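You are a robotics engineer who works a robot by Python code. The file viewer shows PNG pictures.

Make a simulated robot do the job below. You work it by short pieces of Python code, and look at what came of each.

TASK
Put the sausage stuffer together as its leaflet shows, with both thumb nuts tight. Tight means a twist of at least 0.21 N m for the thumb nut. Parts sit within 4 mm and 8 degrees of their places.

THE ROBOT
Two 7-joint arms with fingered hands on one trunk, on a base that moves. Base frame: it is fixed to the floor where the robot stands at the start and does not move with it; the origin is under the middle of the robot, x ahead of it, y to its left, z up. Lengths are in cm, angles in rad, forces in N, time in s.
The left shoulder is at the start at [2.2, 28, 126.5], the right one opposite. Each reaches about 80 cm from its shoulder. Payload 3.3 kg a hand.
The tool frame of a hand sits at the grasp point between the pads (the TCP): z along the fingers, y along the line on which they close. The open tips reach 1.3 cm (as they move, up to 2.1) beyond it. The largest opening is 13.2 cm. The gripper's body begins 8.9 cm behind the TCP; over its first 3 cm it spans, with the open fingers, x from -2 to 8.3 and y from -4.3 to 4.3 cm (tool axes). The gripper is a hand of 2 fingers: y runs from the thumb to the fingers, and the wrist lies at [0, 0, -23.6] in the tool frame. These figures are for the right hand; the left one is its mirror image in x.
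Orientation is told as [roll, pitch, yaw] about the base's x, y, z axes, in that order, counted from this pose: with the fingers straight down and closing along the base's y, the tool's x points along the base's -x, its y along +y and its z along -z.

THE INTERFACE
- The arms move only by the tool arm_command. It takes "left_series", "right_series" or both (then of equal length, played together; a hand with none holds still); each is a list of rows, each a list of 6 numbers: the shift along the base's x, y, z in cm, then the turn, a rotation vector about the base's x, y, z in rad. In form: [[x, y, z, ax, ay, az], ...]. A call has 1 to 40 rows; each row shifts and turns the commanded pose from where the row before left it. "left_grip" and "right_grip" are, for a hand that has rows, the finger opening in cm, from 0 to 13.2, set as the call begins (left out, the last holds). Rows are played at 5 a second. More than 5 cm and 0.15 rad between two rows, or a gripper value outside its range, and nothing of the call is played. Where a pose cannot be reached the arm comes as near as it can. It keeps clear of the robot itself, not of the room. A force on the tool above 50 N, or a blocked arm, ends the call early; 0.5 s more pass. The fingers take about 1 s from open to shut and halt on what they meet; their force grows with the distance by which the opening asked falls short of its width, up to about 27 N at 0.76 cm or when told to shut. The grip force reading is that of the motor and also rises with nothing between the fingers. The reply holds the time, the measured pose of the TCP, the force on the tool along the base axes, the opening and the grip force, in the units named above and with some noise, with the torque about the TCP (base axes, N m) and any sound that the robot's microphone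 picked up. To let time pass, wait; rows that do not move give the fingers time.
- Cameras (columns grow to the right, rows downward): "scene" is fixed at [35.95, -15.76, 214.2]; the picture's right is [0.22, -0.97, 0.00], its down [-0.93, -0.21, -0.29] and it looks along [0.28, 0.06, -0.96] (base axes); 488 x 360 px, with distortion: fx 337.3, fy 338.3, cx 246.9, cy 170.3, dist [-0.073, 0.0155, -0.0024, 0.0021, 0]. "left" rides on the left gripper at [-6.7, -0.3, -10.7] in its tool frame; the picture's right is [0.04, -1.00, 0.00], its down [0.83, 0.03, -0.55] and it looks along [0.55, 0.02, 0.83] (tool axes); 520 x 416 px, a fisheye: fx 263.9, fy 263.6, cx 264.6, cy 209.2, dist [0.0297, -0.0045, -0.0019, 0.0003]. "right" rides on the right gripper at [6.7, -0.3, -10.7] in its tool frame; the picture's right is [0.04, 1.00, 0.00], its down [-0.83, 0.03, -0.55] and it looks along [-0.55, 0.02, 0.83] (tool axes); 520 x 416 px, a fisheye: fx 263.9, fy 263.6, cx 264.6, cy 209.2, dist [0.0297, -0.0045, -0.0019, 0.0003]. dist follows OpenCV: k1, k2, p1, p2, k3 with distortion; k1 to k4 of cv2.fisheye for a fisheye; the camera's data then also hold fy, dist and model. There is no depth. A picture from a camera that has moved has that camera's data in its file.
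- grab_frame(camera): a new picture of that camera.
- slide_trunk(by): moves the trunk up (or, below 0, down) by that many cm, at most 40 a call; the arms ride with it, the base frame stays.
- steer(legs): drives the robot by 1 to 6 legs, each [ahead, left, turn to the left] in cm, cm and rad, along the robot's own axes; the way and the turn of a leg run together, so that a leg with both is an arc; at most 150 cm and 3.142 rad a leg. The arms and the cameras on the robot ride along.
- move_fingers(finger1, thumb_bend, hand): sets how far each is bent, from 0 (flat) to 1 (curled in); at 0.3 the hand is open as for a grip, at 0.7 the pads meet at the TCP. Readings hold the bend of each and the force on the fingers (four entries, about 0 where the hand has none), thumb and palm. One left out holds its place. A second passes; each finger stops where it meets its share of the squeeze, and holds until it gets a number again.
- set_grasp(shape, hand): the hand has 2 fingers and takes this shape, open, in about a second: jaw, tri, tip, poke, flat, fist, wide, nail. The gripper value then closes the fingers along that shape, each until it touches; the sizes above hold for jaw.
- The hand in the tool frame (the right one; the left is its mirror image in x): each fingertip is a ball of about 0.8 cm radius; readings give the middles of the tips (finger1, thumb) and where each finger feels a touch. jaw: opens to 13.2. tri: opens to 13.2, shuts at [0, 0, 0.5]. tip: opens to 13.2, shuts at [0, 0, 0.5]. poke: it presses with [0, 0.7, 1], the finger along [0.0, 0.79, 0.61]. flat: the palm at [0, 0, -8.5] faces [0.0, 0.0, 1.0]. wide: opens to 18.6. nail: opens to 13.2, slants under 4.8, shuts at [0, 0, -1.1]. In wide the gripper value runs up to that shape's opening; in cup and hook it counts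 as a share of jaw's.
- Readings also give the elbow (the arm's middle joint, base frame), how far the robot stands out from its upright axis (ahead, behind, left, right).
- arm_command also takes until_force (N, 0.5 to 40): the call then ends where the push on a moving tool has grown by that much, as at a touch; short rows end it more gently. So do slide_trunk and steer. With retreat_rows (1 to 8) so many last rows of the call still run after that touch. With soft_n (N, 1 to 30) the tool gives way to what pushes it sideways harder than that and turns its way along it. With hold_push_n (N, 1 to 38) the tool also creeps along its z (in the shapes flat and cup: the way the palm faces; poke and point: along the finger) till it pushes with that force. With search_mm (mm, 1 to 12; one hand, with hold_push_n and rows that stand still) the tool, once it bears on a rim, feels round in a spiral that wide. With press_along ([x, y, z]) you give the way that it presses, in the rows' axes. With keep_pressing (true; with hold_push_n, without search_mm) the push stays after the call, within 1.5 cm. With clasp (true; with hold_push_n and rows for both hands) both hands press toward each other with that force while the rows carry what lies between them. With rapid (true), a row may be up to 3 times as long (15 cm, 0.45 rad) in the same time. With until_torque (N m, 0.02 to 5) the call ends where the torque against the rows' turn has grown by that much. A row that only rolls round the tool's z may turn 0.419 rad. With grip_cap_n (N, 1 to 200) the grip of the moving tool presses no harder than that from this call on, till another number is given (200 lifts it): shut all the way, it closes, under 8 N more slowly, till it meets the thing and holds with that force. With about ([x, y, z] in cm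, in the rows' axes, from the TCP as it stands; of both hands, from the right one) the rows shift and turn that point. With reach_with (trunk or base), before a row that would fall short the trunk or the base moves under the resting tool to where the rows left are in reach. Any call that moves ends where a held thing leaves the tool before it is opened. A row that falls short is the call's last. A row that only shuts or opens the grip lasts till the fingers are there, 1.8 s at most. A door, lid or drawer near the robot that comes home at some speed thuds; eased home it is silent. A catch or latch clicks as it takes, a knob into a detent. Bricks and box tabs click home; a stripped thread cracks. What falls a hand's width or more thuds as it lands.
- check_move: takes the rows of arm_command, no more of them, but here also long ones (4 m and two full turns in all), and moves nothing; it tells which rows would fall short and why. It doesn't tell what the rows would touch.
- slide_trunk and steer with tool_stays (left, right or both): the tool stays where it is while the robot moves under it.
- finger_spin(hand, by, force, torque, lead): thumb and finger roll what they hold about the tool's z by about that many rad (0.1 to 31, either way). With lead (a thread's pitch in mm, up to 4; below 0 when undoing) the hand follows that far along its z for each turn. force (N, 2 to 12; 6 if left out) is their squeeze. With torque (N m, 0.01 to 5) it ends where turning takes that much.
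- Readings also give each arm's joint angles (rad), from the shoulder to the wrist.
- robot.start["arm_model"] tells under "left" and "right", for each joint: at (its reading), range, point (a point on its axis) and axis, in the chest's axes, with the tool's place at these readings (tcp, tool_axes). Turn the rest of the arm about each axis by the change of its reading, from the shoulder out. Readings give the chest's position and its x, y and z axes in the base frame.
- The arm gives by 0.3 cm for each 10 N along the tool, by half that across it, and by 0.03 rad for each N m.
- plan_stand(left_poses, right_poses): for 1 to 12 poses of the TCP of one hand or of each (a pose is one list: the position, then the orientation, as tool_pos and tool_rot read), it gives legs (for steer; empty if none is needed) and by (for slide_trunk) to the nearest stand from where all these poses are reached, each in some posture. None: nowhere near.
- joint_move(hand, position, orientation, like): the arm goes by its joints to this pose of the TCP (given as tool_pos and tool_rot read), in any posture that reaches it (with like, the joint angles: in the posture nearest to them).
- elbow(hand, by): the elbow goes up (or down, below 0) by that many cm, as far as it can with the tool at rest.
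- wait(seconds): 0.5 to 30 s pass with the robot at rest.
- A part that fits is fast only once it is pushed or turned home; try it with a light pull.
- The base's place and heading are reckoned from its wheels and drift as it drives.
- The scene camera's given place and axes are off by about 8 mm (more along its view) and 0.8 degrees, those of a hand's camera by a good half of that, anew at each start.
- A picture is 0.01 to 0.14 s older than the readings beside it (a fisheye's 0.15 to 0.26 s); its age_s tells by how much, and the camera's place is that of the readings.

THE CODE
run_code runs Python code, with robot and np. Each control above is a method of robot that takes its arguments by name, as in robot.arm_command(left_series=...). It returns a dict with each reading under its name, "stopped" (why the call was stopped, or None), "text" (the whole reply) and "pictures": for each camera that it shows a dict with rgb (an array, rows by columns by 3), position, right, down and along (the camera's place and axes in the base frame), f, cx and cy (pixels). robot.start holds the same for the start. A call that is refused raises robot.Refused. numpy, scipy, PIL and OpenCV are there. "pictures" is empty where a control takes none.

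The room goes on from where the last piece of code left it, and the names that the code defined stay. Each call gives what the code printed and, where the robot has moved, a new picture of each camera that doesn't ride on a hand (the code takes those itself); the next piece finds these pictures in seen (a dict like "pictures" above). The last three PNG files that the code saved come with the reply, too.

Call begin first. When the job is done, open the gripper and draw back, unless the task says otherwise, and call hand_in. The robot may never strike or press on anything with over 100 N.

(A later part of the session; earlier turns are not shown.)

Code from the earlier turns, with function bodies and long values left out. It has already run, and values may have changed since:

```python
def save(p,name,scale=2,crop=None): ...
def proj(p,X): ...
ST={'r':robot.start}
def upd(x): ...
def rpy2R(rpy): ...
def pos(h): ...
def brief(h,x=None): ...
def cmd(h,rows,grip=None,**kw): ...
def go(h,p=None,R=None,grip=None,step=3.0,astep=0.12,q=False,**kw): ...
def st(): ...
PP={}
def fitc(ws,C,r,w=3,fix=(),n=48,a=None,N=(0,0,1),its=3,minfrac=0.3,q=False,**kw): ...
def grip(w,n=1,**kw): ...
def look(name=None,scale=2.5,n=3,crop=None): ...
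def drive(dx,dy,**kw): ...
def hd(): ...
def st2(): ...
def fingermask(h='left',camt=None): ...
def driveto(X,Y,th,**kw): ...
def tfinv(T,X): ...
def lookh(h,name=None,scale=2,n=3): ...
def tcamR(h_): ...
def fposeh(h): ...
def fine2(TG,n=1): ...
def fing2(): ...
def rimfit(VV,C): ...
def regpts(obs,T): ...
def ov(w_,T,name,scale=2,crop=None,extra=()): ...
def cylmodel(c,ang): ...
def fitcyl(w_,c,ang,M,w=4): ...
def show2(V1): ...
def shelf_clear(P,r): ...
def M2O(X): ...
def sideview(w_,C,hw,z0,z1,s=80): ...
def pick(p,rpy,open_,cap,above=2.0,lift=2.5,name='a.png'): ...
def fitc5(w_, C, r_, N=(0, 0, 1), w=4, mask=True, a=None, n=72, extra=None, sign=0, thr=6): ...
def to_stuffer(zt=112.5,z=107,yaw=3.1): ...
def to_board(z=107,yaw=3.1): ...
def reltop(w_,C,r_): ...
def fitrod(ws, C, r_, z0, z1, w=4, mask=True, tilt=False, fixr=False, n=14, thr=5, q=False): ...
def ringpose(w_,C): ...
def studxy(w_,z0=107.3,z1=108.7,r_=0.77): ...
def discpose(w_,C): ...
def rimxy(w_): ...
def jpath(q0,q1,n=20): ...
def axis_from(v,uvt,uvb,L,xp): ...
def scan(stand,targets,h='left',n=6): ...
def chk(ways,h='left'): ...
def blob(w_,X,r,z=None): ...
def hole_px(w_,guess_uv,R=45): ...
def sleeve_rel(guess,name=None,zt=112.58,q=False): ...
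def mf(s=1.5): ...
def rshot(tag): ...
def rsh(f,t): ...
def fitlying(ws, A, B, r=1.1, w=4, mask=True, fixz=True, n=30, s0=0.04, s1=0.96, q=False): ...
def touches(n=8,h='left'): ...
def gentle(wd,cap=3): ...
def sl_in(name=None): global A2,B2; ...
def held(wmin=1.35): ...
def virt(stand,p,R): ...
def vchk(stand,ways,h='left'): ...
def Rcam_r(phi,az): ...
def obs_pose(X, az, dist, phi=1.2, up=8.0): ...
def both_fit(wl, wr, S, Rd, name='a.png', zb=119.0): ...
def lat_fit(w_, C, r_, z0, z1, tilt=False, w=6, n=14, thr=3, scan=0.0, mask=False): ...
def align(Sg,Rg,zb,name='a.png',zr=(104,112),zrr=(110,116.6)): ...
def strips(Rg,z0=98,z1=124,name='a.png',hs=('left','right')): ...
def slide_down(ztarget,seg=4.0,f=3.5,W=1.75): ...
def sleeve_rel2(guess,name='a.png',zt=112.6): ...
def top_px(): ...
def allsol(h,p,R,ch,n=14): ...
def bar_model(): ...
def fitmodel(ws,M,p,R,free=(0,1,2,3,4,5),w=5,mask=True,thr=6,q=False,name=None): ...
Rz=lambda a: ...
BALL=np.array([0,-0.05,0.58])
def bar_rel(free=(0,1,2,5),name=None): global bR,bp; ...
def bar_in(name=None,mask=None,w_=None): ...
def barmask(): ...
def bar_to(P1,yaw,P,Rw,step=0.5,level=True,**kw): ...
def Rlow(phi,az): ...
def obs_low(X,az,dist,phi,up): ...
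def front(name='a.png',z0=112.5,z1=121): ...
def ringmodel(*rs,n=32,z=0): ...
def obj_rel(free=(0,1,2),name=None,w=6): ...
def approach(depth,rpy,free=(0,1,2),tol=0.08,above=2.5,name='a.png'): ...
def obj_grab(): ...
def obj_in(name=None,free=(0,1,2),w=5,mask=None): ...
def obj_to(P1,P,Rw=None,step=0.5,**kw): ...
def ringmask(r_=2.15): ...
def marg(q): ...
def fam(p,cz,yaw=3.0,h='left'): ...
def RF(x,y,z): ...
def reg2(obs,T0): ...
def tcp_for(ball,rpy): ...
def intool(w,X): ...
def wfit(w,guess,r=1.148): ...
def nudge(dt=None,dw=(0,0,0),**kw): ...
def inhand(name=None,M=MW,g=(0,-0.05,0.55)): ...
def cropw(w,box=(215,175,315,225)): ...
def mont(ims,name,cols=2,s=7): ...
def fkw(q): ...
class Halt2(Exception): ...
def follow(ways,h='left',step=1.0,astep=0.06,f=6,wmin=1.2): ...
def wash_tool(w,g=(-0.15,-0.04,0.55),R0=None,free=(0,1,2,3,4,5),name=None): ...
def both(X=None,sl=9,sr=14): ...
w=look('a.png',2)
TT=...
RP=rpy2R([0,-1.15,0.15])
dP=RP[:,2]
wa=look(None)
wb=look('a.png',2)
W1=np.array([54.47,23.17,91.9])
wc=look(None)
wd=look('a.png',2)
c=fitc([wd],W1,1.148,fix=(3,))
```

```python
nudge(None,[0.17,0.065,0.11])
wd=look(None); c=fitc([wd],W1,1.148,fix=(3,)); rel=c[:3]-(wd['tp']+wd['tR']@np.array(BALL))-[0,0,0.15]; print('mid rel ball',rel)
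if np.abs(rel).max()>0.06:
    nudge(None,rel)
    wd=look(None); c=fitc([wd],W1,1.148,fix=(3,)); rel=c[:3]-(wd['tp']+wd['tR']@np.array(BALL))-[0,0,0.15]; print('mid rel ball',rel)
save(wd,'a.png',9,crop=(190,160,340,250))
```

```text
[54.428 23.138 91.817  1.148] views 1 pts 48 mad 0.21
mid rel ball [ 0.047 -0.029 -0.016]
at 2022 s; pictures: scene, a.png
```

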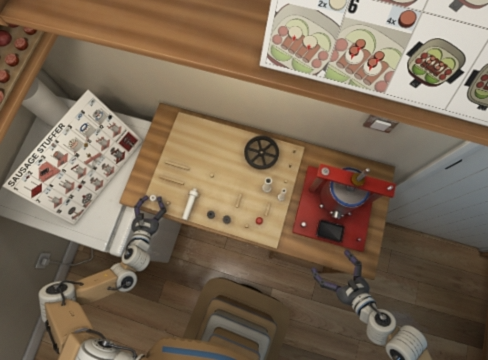

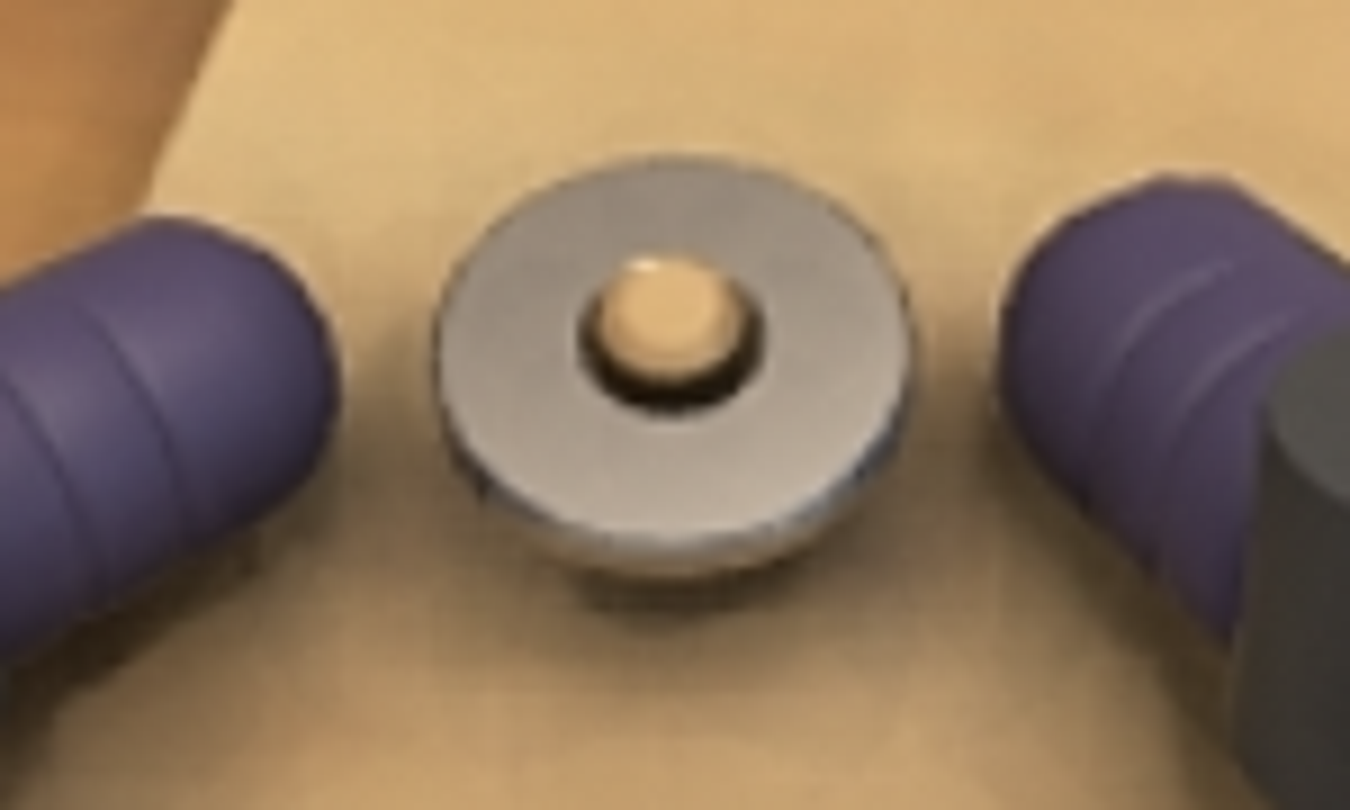

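```python
gentle(2.2); touches(5)
L=[cropw(look(None),(215,170,315,230))]
grip(0,3,grip_cap_n=5); touches(3)
L.append(cropw(look(None),(215,170,315,230)))
cmd('left',[[0,0,0.15,0,0,0]]*10,until_force=4); touches(3)
L.append(cropw(look(None),(215,170,315,230)))
upd(robot.wait(seconds=30)); touches(3)
L.append(cropw(look(None),(215,170,315,230)))
mont(L,'a.png')
```

```text
touch [[0.02, 1.11, 0.51], [0.04, -1.1, 0.39]] tips [[0.06, 1.88, 0.52], [0.06, -1.81, 0.51]] w 1.94 ff 2.6 2.5 F [0.17, -0.01, 0.53]
touch [[-0.01, 1.23, 0.49], [0.03, -1.16, 0.42]] tips [[0.06, 1.88, 0.52], [0.01, -1.74, 0.38]] w 1.85 ff 4.3 4.3 F [0.12, -0.05, 0.06]
touch [[0.0, 1.21, 0.48], [-0.0, -1.09, 0.42]] tips [[0.06, 1.88, 0.52], [0.01, -1.74, 0.38]] w 1.85 ff 4.3 4.4 F [0.08, 0.17, -0.29]
touch [[-0.01, 1.08, 0.49], [0.01, -1.1, 0.4]] tips [[-0.02, 1.66, 0.47], [0.01, -1.74, 0.38]] w 1.85 ff 4.7 4.7 F [0.21, 0.05, -0.12]
at 2068 s; pictures: scene, a.png
```

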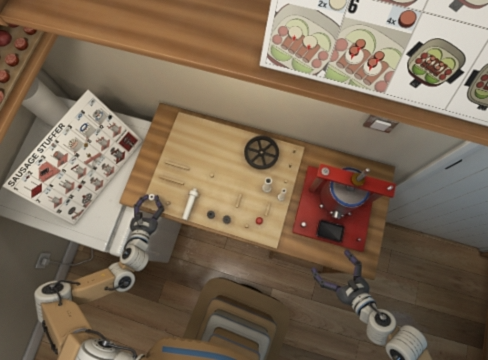

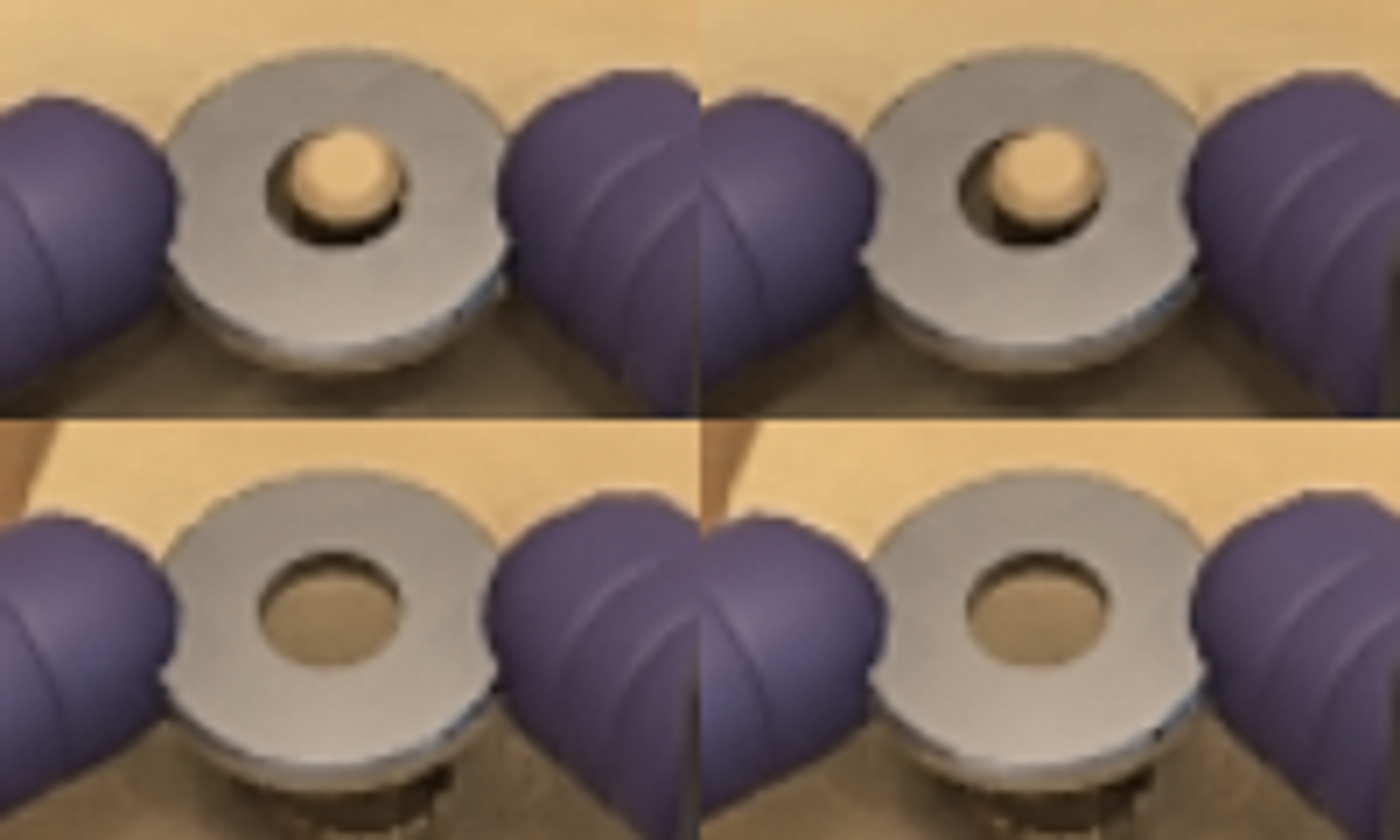

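```python
box=(215,170,315,230); L=[]
RP2=rpy2R([0,-1.15,-0.1])
ways=[(np.array([55,22,98.]),RP),(np.array([57.5,3.5,102.]),RP2)]
chk(ways)
follow(ways,step=1.0); L.append(cropw(look(None),box))
drive(0,-25,until_force=10); L.append(cropw(look(None),box))
if ST['r']['left_width']<1.2: raise Halt2('lost')
upd(robot.slide_trunk(by=5,until_force=10))
follow([(np.array([57.5,pos('left')[1],119.5]),RP2)],step=1.0); L.append(cropw(look(None),box))
drive(0,-28,until_force=10)
w=look('b.png',2); L.append(cropw(w,box)); mont(L,'a.png'); st2()
```

```text
every row is in reach
drive None [2.36, -40.82, -0.172]
drive None [2.49, -68.95, -0.165]
left t 2101.8 pos [57.8, -50.13, 119.51] rot [0.002, -1.149, -0.101] F [-0.7, -0.5, 0.2] M [0.01, -0.01, 0.0] w 1.85 gf 4.8 stop: None
left q [0.396, 0.227, -0.593, 2.231, 1.408, -1.262, 0.794] elbow [23.32, -38.78, 113.3] chest [2.9, -68.95, 138.91]
right t 2101.8 pos [43.82, -94.2, 110.99] rot [0.003, -0.896, 0.658] F [-0.2, 0.1, -0.4] M [-0.03, 0.01, 0.02] w 10.03 gf 0.0 stop: None
right q [0.7, 0.953, -0.775, 2.066, -0.857, -0.344, -0.234] elbow [8.88, -121.1, 126.32] chest [2.9, -68.95, 138.91]
at 2102 s; pictures: scene, b.png, a.png
```

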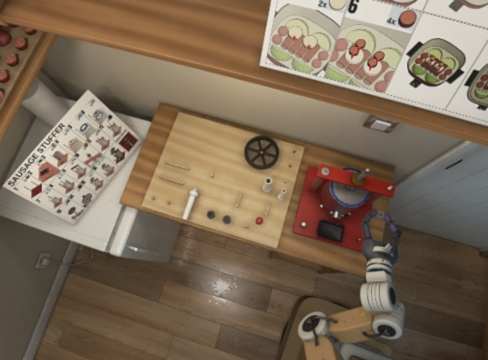

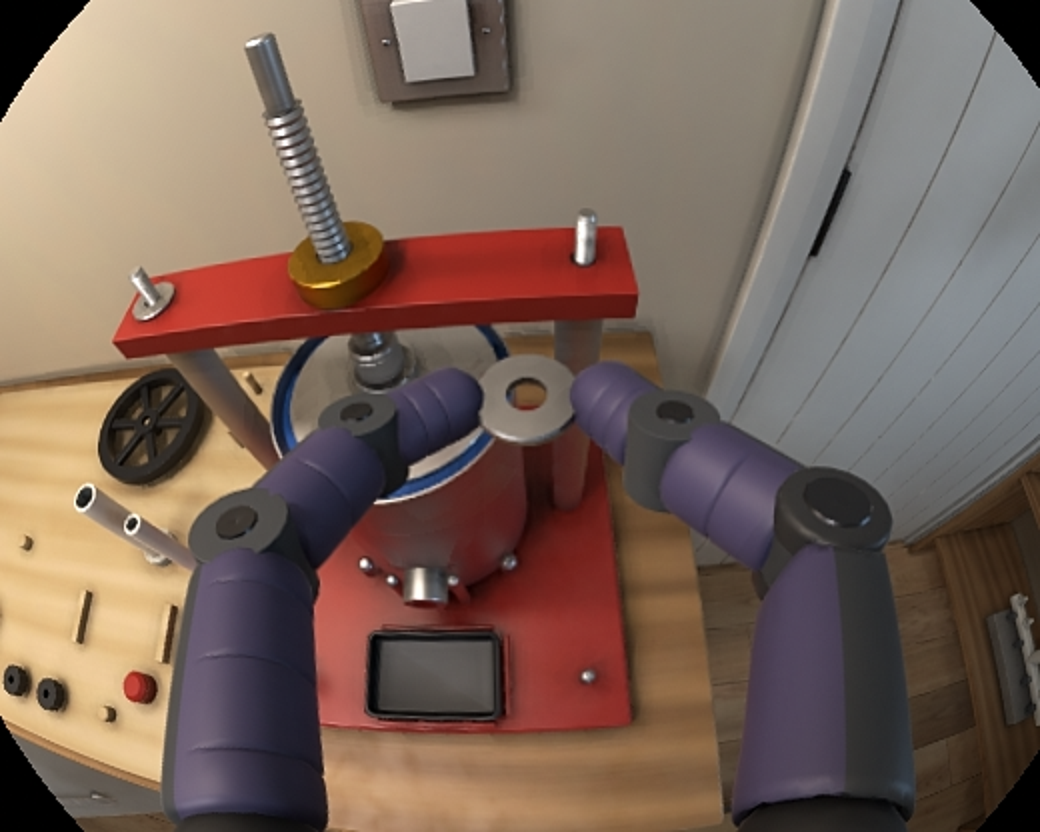

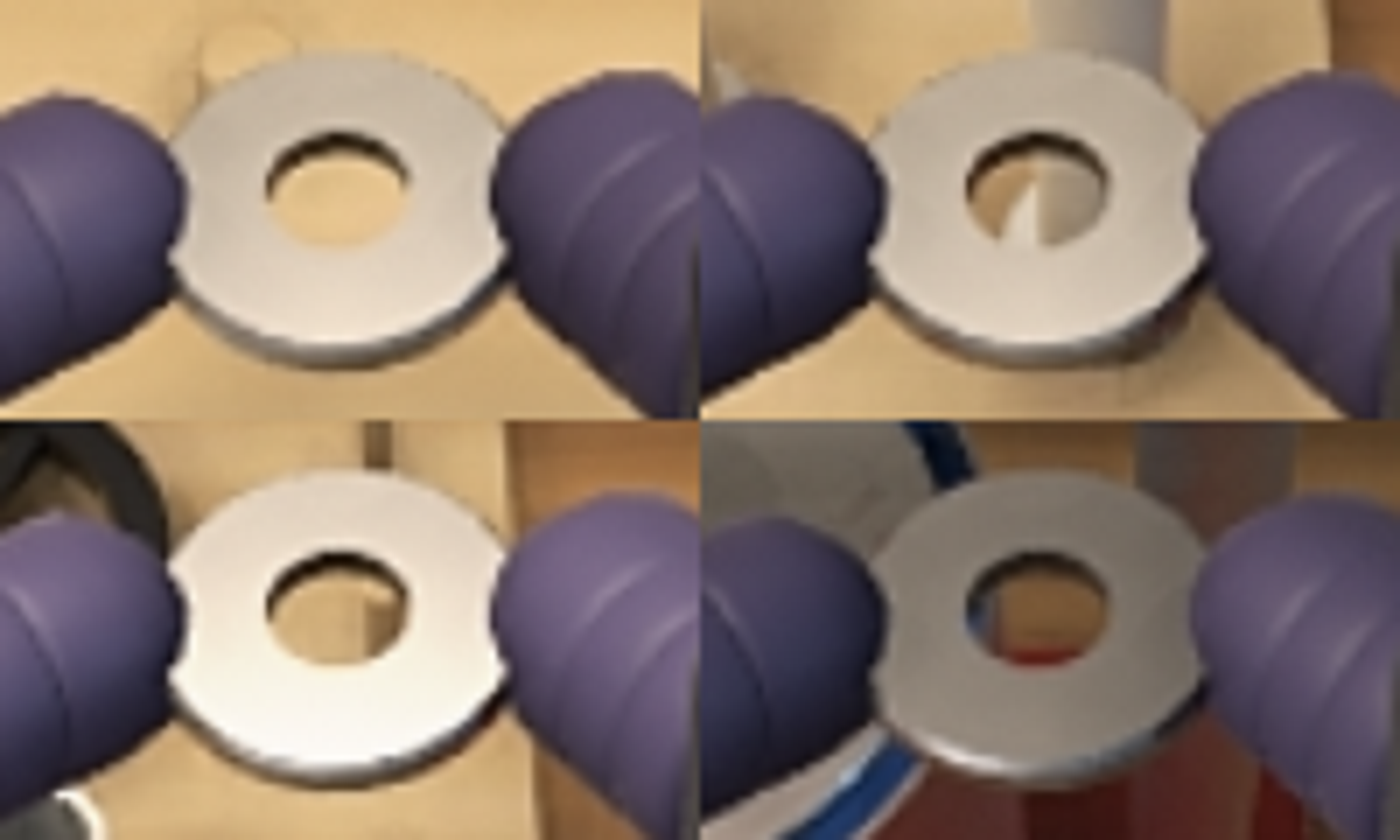

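```python
TT=reg2([(w,'RL',139,273),(w,'RR',587,214),(w,'SP',260,40),(w,'pegR',589,677),(w,'thick',86,496),(w,'thin',133,524)],TT)
RRo=M2O(PP['RR']); print(RRo)
chk([(RRo+[0,0,2]-RP2@np.array(BALL),RP2),(RRo+[0,0,-1.2]-RP2@np.array(BALL),RP2)])
for az,d_,phi in ((1.3,24,1.0),(1.1,24,1.0),(0.9,24,1.0),(1.1,28,1.0)):
    P,R=obs_low(RRo,az,d_,phi,0.5)
    print(az,d_,phi,P.round(1),end=' '); chk([(P,R)],'right')
```

```text
T [-1.329 -2.261 -0.022  0.128] res [-4.3  1.2 -0.2  0.1  0.7  0.2  1.2 -0.1 -0.7 -0.6  0.  -2. ]
[ 67.654 -53.406 117.279]
every row is in reach
1.3 24 1.0 [ 64.3 -64.3 117.6] right hand would fall short: row 1 (row 1: the arm is stretched; short by 5.2 cm and 0.105 rad; no clear posture reaches the last pose from here; it does with the base 10.0 cm ahead and 0.0 to the left; with reach_with the robot looks for a place from which the rows are in reach)
1.1 24 1.0 [ 62.2 -63.4 117.6] right hand would fall short: row 1 (row 1: the arm would meet the robot's body; short by 1.9 cm and 0.017 rad; the last pose is in reach with the trunk moved by -15.0 cm; with reach_with the robot looks for a place from which the rows are in reach)
0.9 24 1.0 [ 60.3 -62.1 117.6] every row is in reach
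1.1 28 1.0 [ 60.4 -67.  117.6] every row is in reach
at 2102 s; pictures: scene
```

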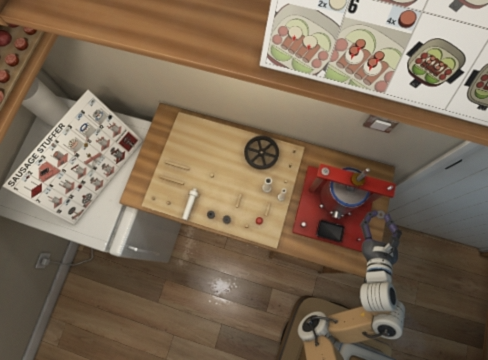

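```python
follow([(RRo+[0,0,1.8]-RP2@np.array(BALL),RP2),(RRo+[0,0,1.3]-RP2@np.array(BALL),RP2)],step=0.9,f=4)
P,R=obs_low(RRo,1.1,27,1.0,0.0)
P2,R2=obs_low(RRo,1.1,38,1.0,0.0)
chk([(P2,R2),(P,R)],'right')
go('right',P2,R2); go('right',P,R,until_force=8)
w2,v2=both(RRo)
wash_tool(w2,R0=np.eye(3),g=(-0.14,-0.04,0.5),free=(0,1,2,3,4))
```

```text
every row is in reach
right t 2109.9 pos [55.89, -75.93, 117.39] rot [-0.008, -1.004, 1.104] F [-0.6, -0.1, -0.1] M [0.0, -0.01, 0.03] w 10.03 gf 0.1 stop: None
right t 2115.1 pos [60.98, -65.7, 116.99] rot [0.013, -0.995, 1.092] F [-0.9, -0.2, -0.5] M [0.01, 0.02, 0.0] w 10.03 gf 0.0 stop: None
[ 67.24 -53.18 118.67] u [257.287 209.833]
washer face in tool [-0.17  0.    0.45] normal [-0.901  0.073 -0.428]
at 2116 s; pictures: scene, a.png, c.png
```

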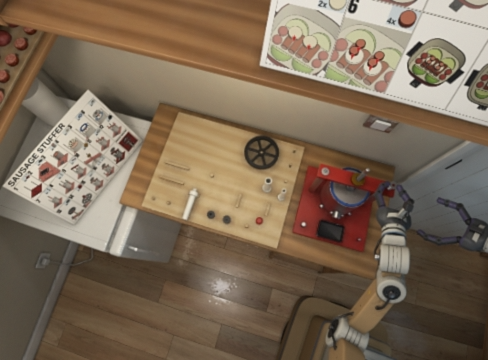

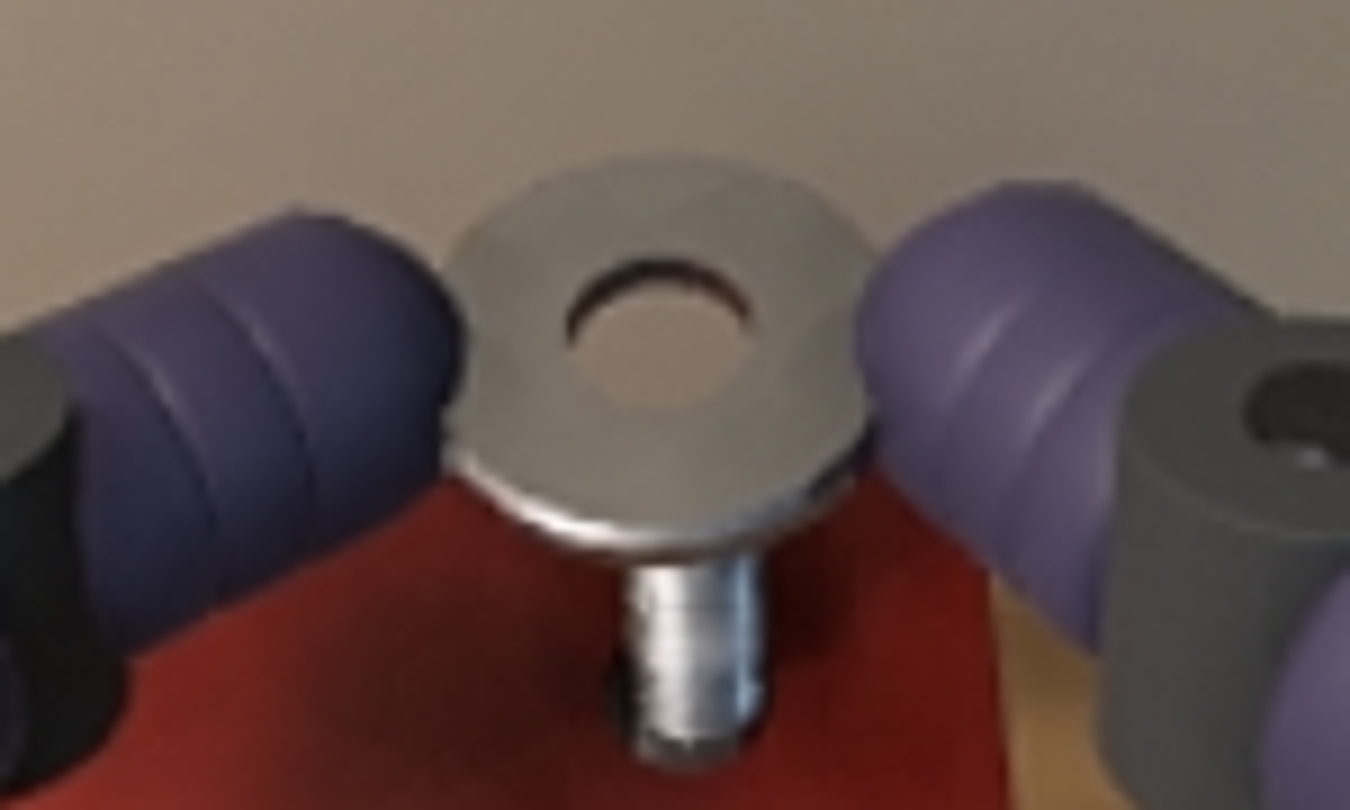

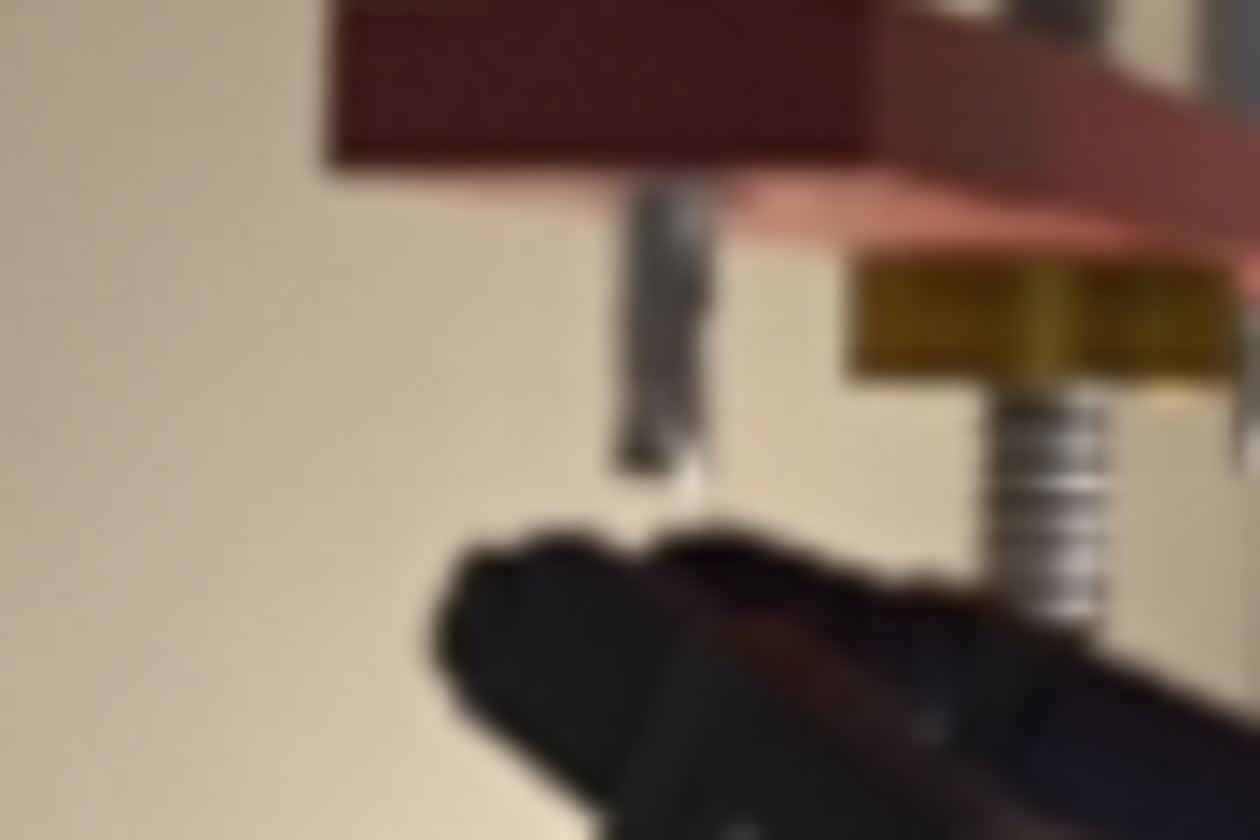

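```python
nudge([0,-0.19,0],[-0.15,0.015,-0.5])
w3,v3=both(RRo)
```

```text
[ 67.1  -53.65 118.27] u [257.258 209.839]
at 2118 s; pictures: scene, a.png, c.png
```

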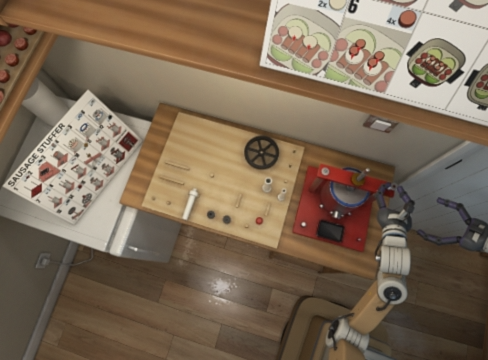

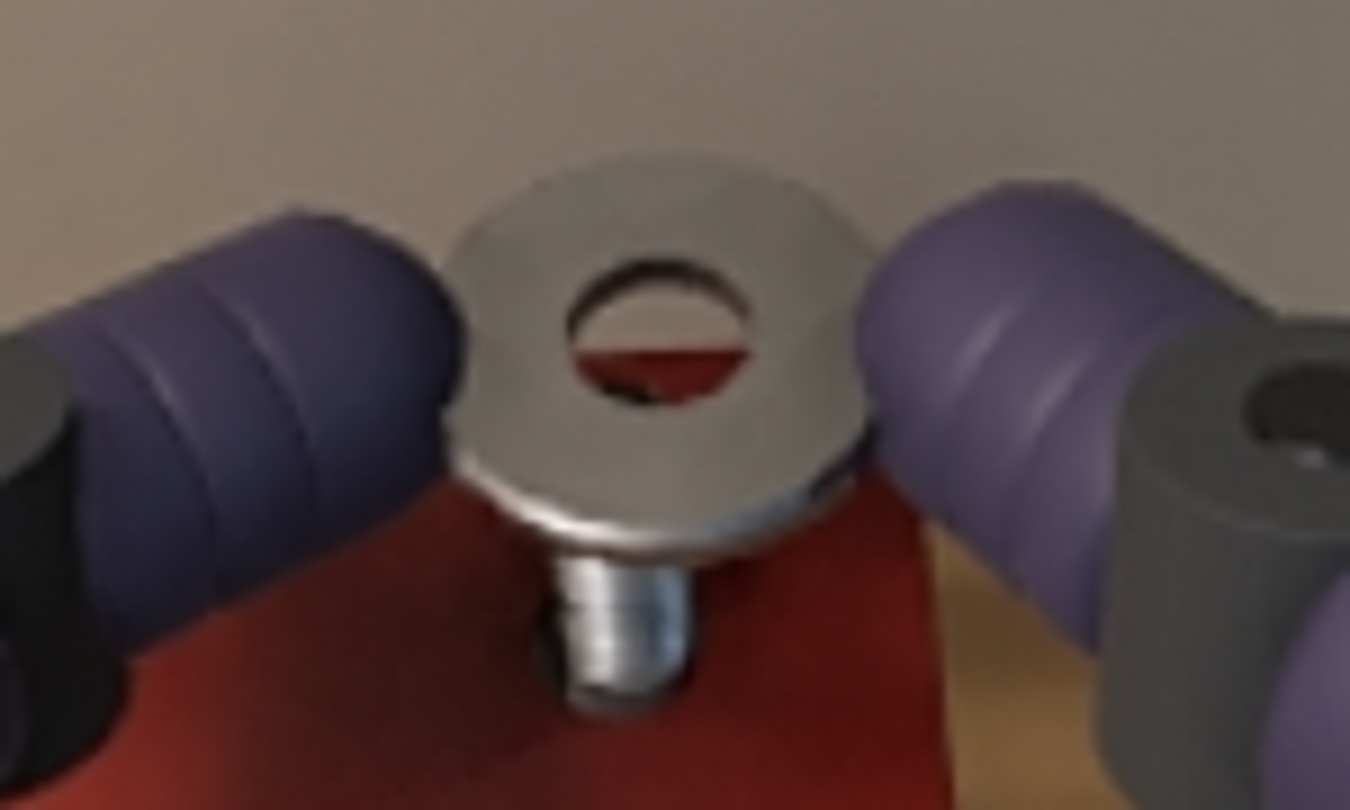

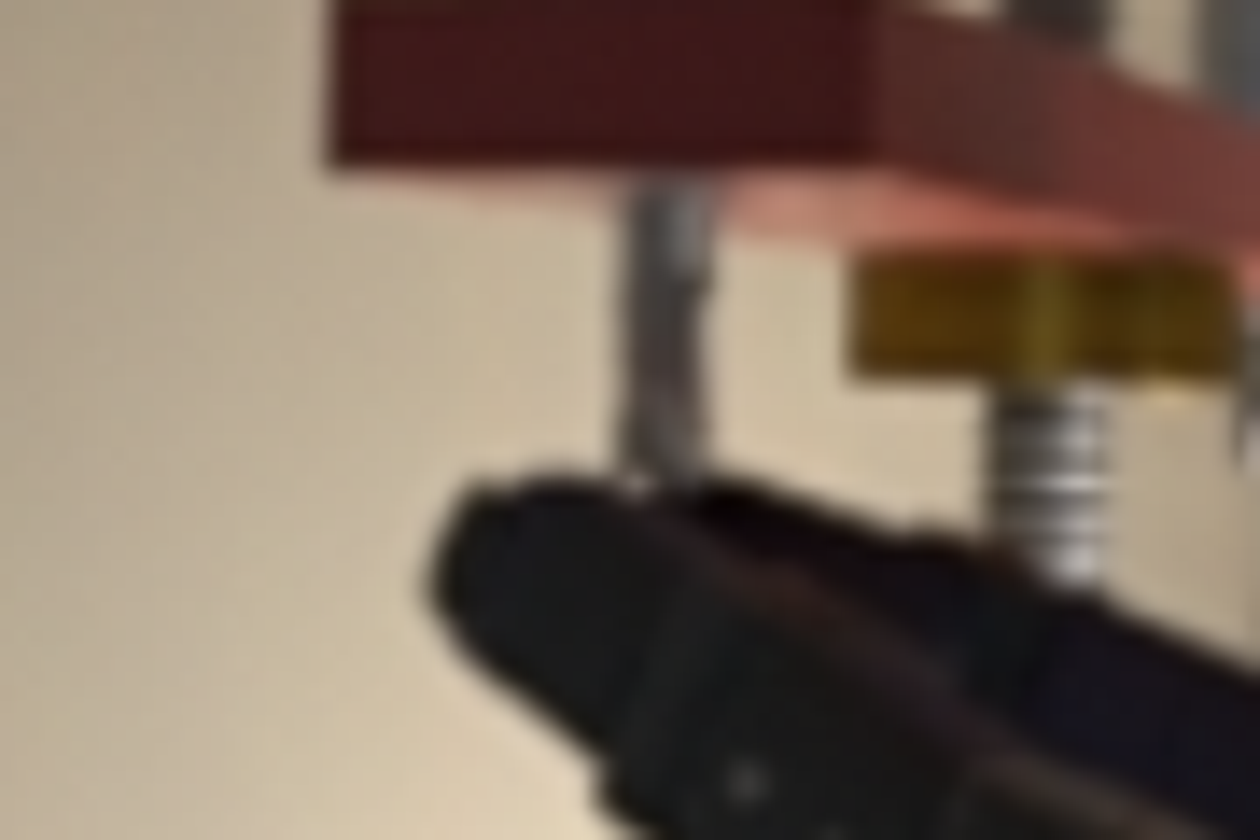

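```python
nudge([0,0.17,0],[-0.03,0,-0.3],until_force=2)
w3,v3=both(RRo)
```

```text
[ 66.88 -53.35 117.96] u [257.247 209.838]
at 2120 s; pictures: scene, a.png, c.png
```

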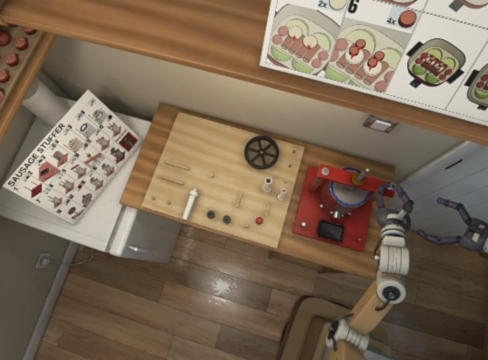

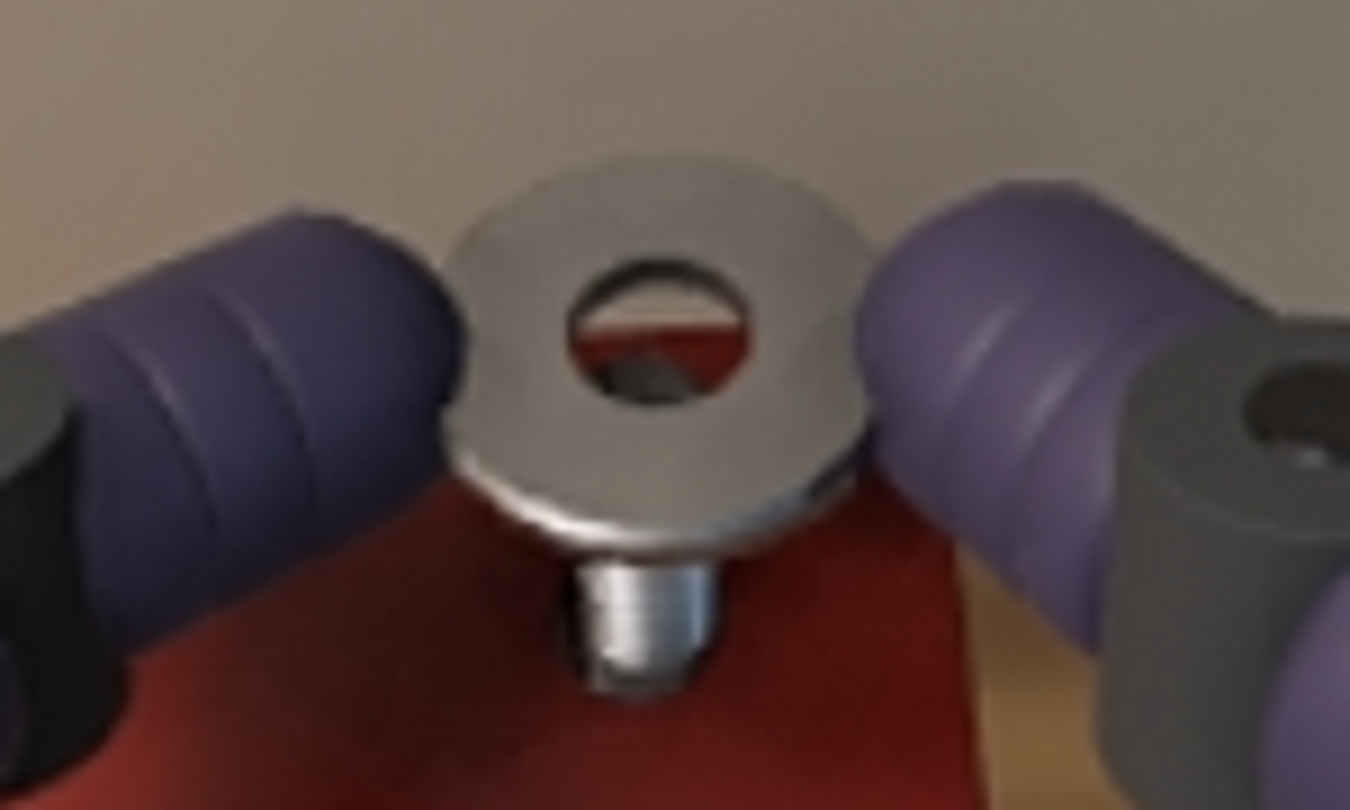

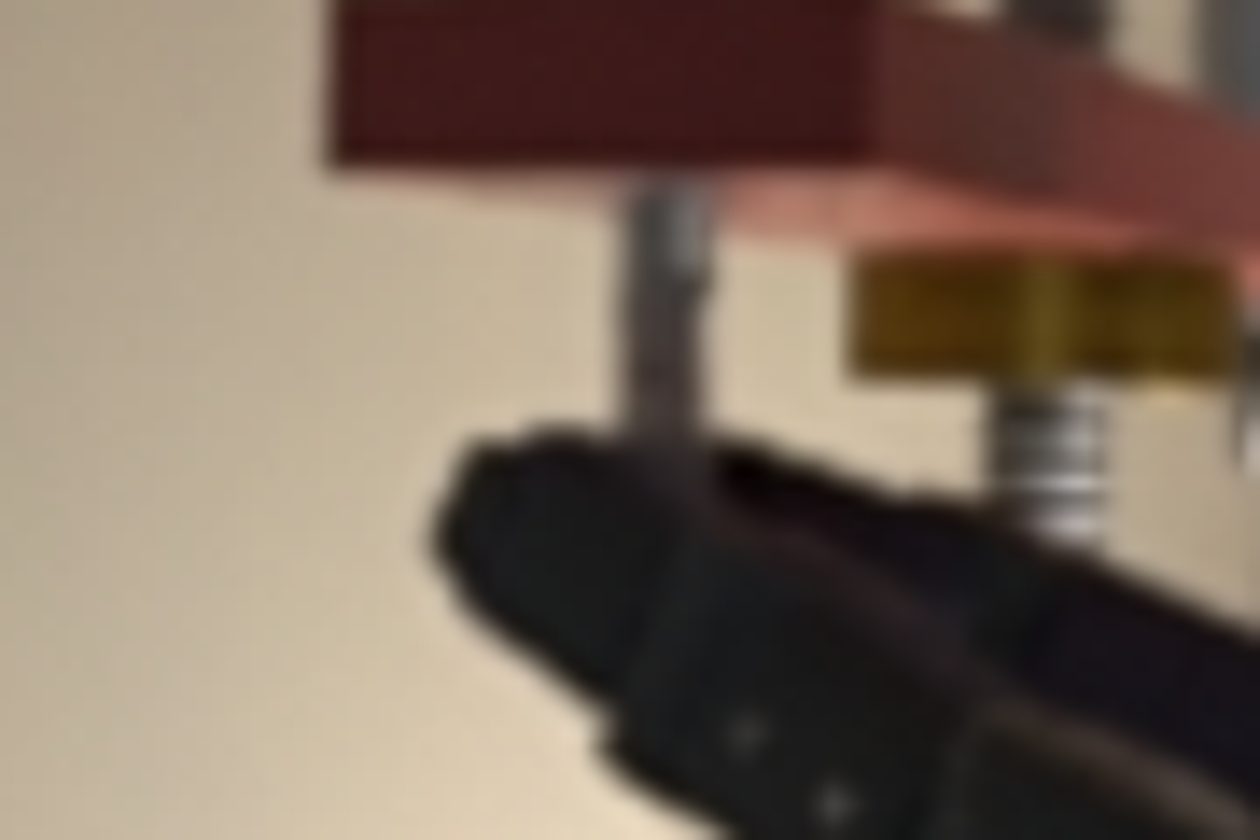

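```python
nudge([0,0.06,0],[-0.05,0,-0.1],until_force=2)
w3=look(None); save(w3,'b.png',9,crop=(190,160,340,250))
r=cmd('left',[[0,0,-0.1,0,0,0]]*5,until_force=1.8); brief('left')
w3,v3=both(RRo)
```

```text
left t 2122.5 pos [67.07, -53.33, 117.24] rot [-0.003, -1.146, -0.099] F [0.1, -0.4, -0.2] M [0.01, -0.01, -0.04] w 1.89 gf 4.6 stop: None
[ 67.04 -53.3  117.25] u [257.171 209.836]
at 2124 s; pictures: scene, b.png, a.png, c.png
```

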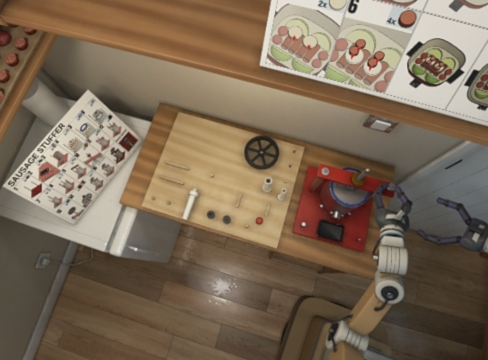

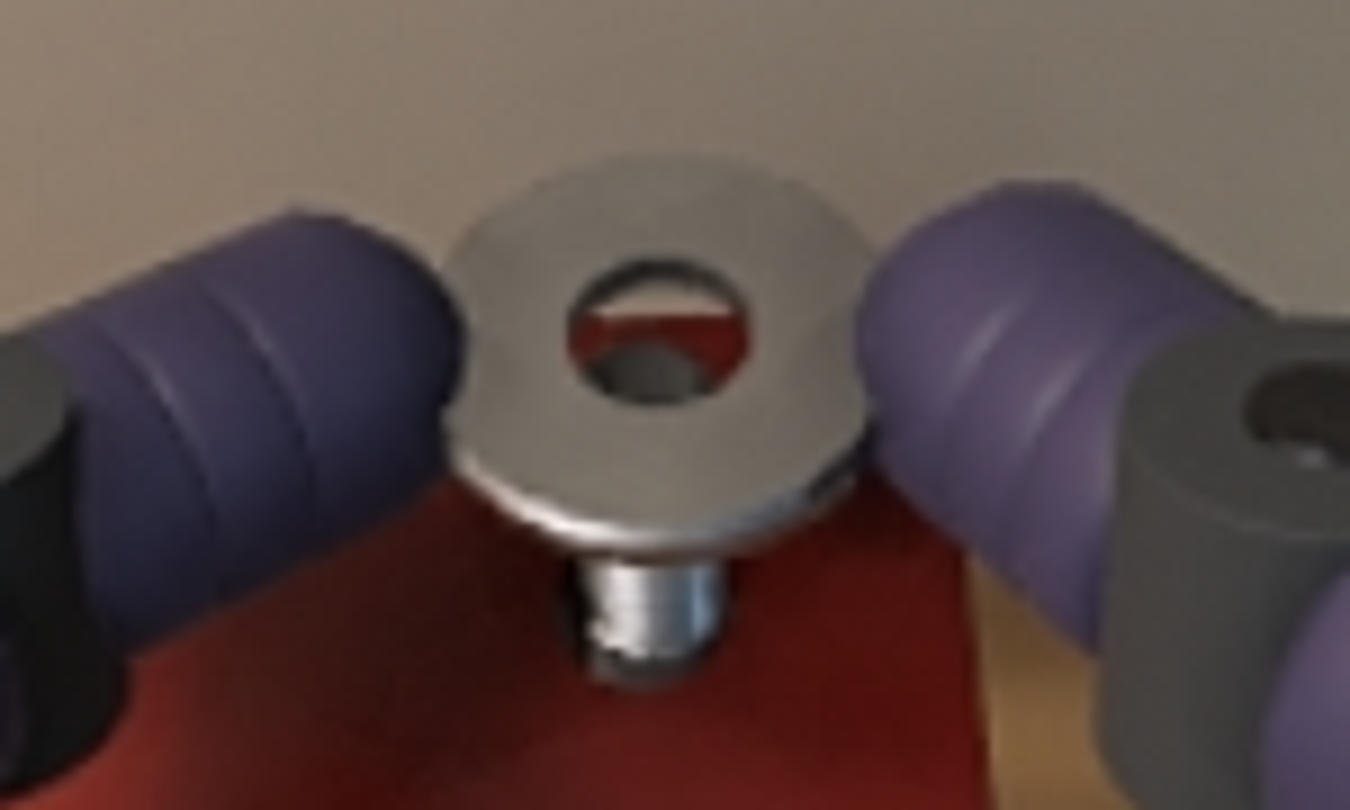

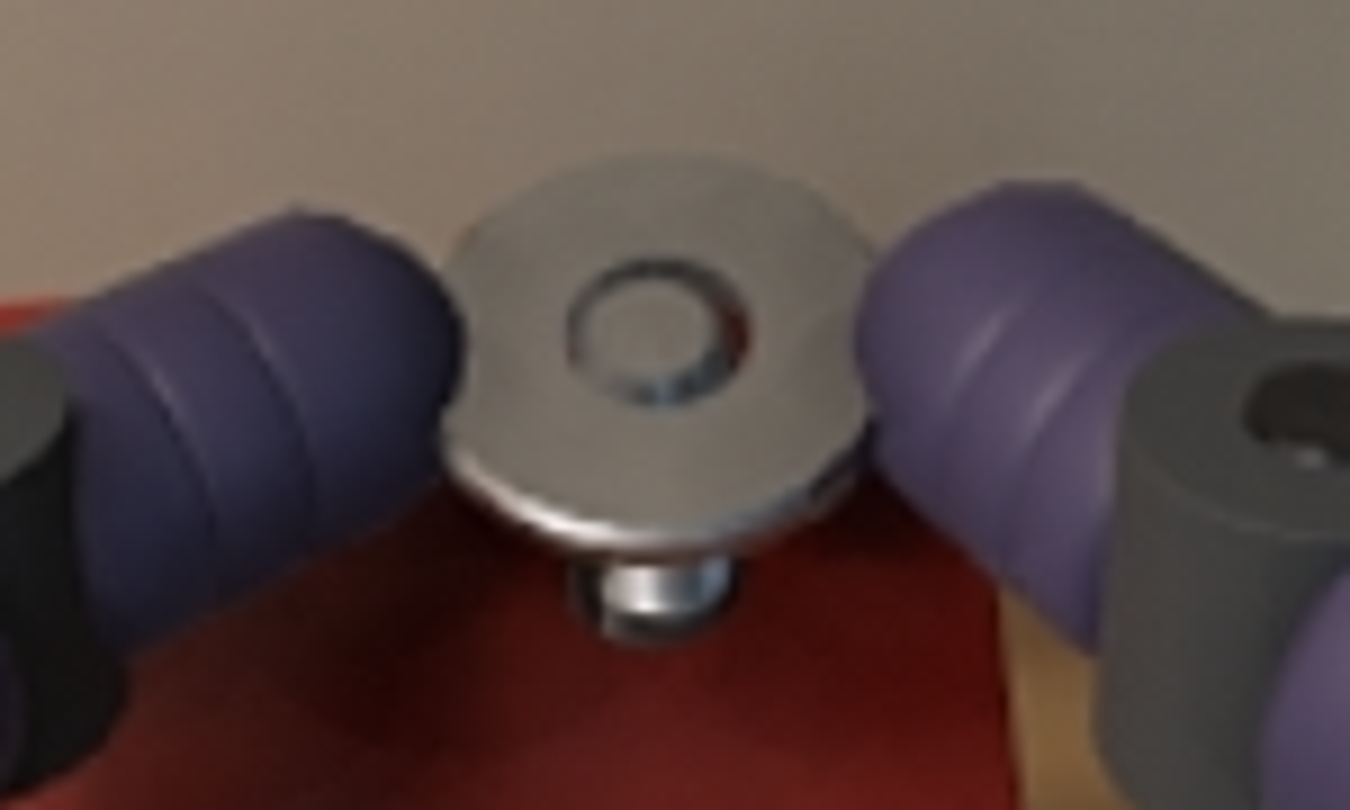

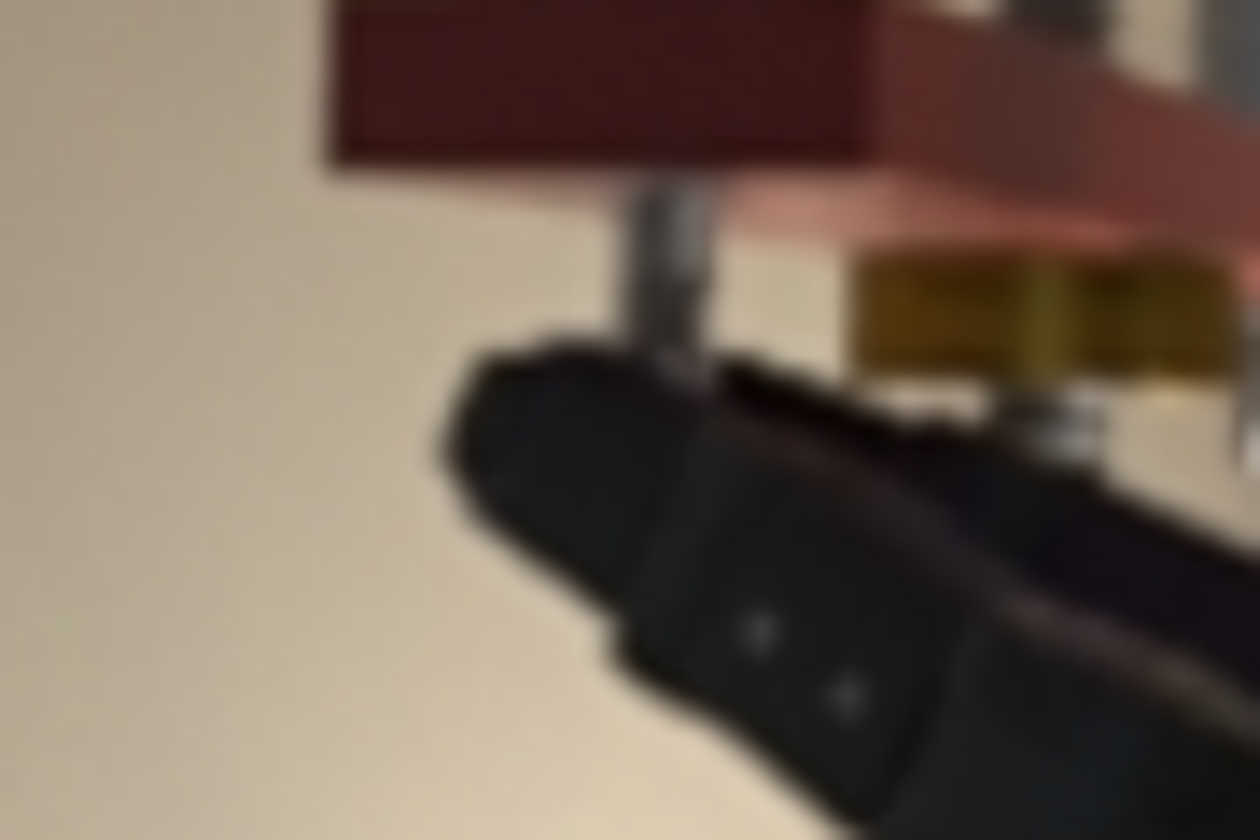

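```python
r=cmd('left',[[0,0,-0.1,0,0,0]]*10,until_force=2.5); brief('left')
w3=look(None); save(w3,'b.png',9,crop=(190,160,340,250))
grip(2.6,3); grip(3.6,2)
cmd('left',[[0,0,0.5,0,0,0]]*6,until_force=4)
follow([(pos('left')+[-4,0,0],RP2)],wmin=None)
w5=look('a.png',2); v5=lookh('right',None)
u=np.array(proj(v5,RRo)).reshape(2); save(v5,'c.png',14,crop=(int(u[0]-45),int(u[1]-30),int(u[0]+45),int(u[1]+30)))
```

```text
left t 2125.8 pos [67.09, -53.28, 116.54] rot [0.0, -1.148, -0.1] F [-0.1, -0.1, 0.1] M [0.01, -0.01, -0.01] w 1.89 gf 4.7 stop: None
at 2133 s; pictures: scene, b.png, a.png, c.png
```

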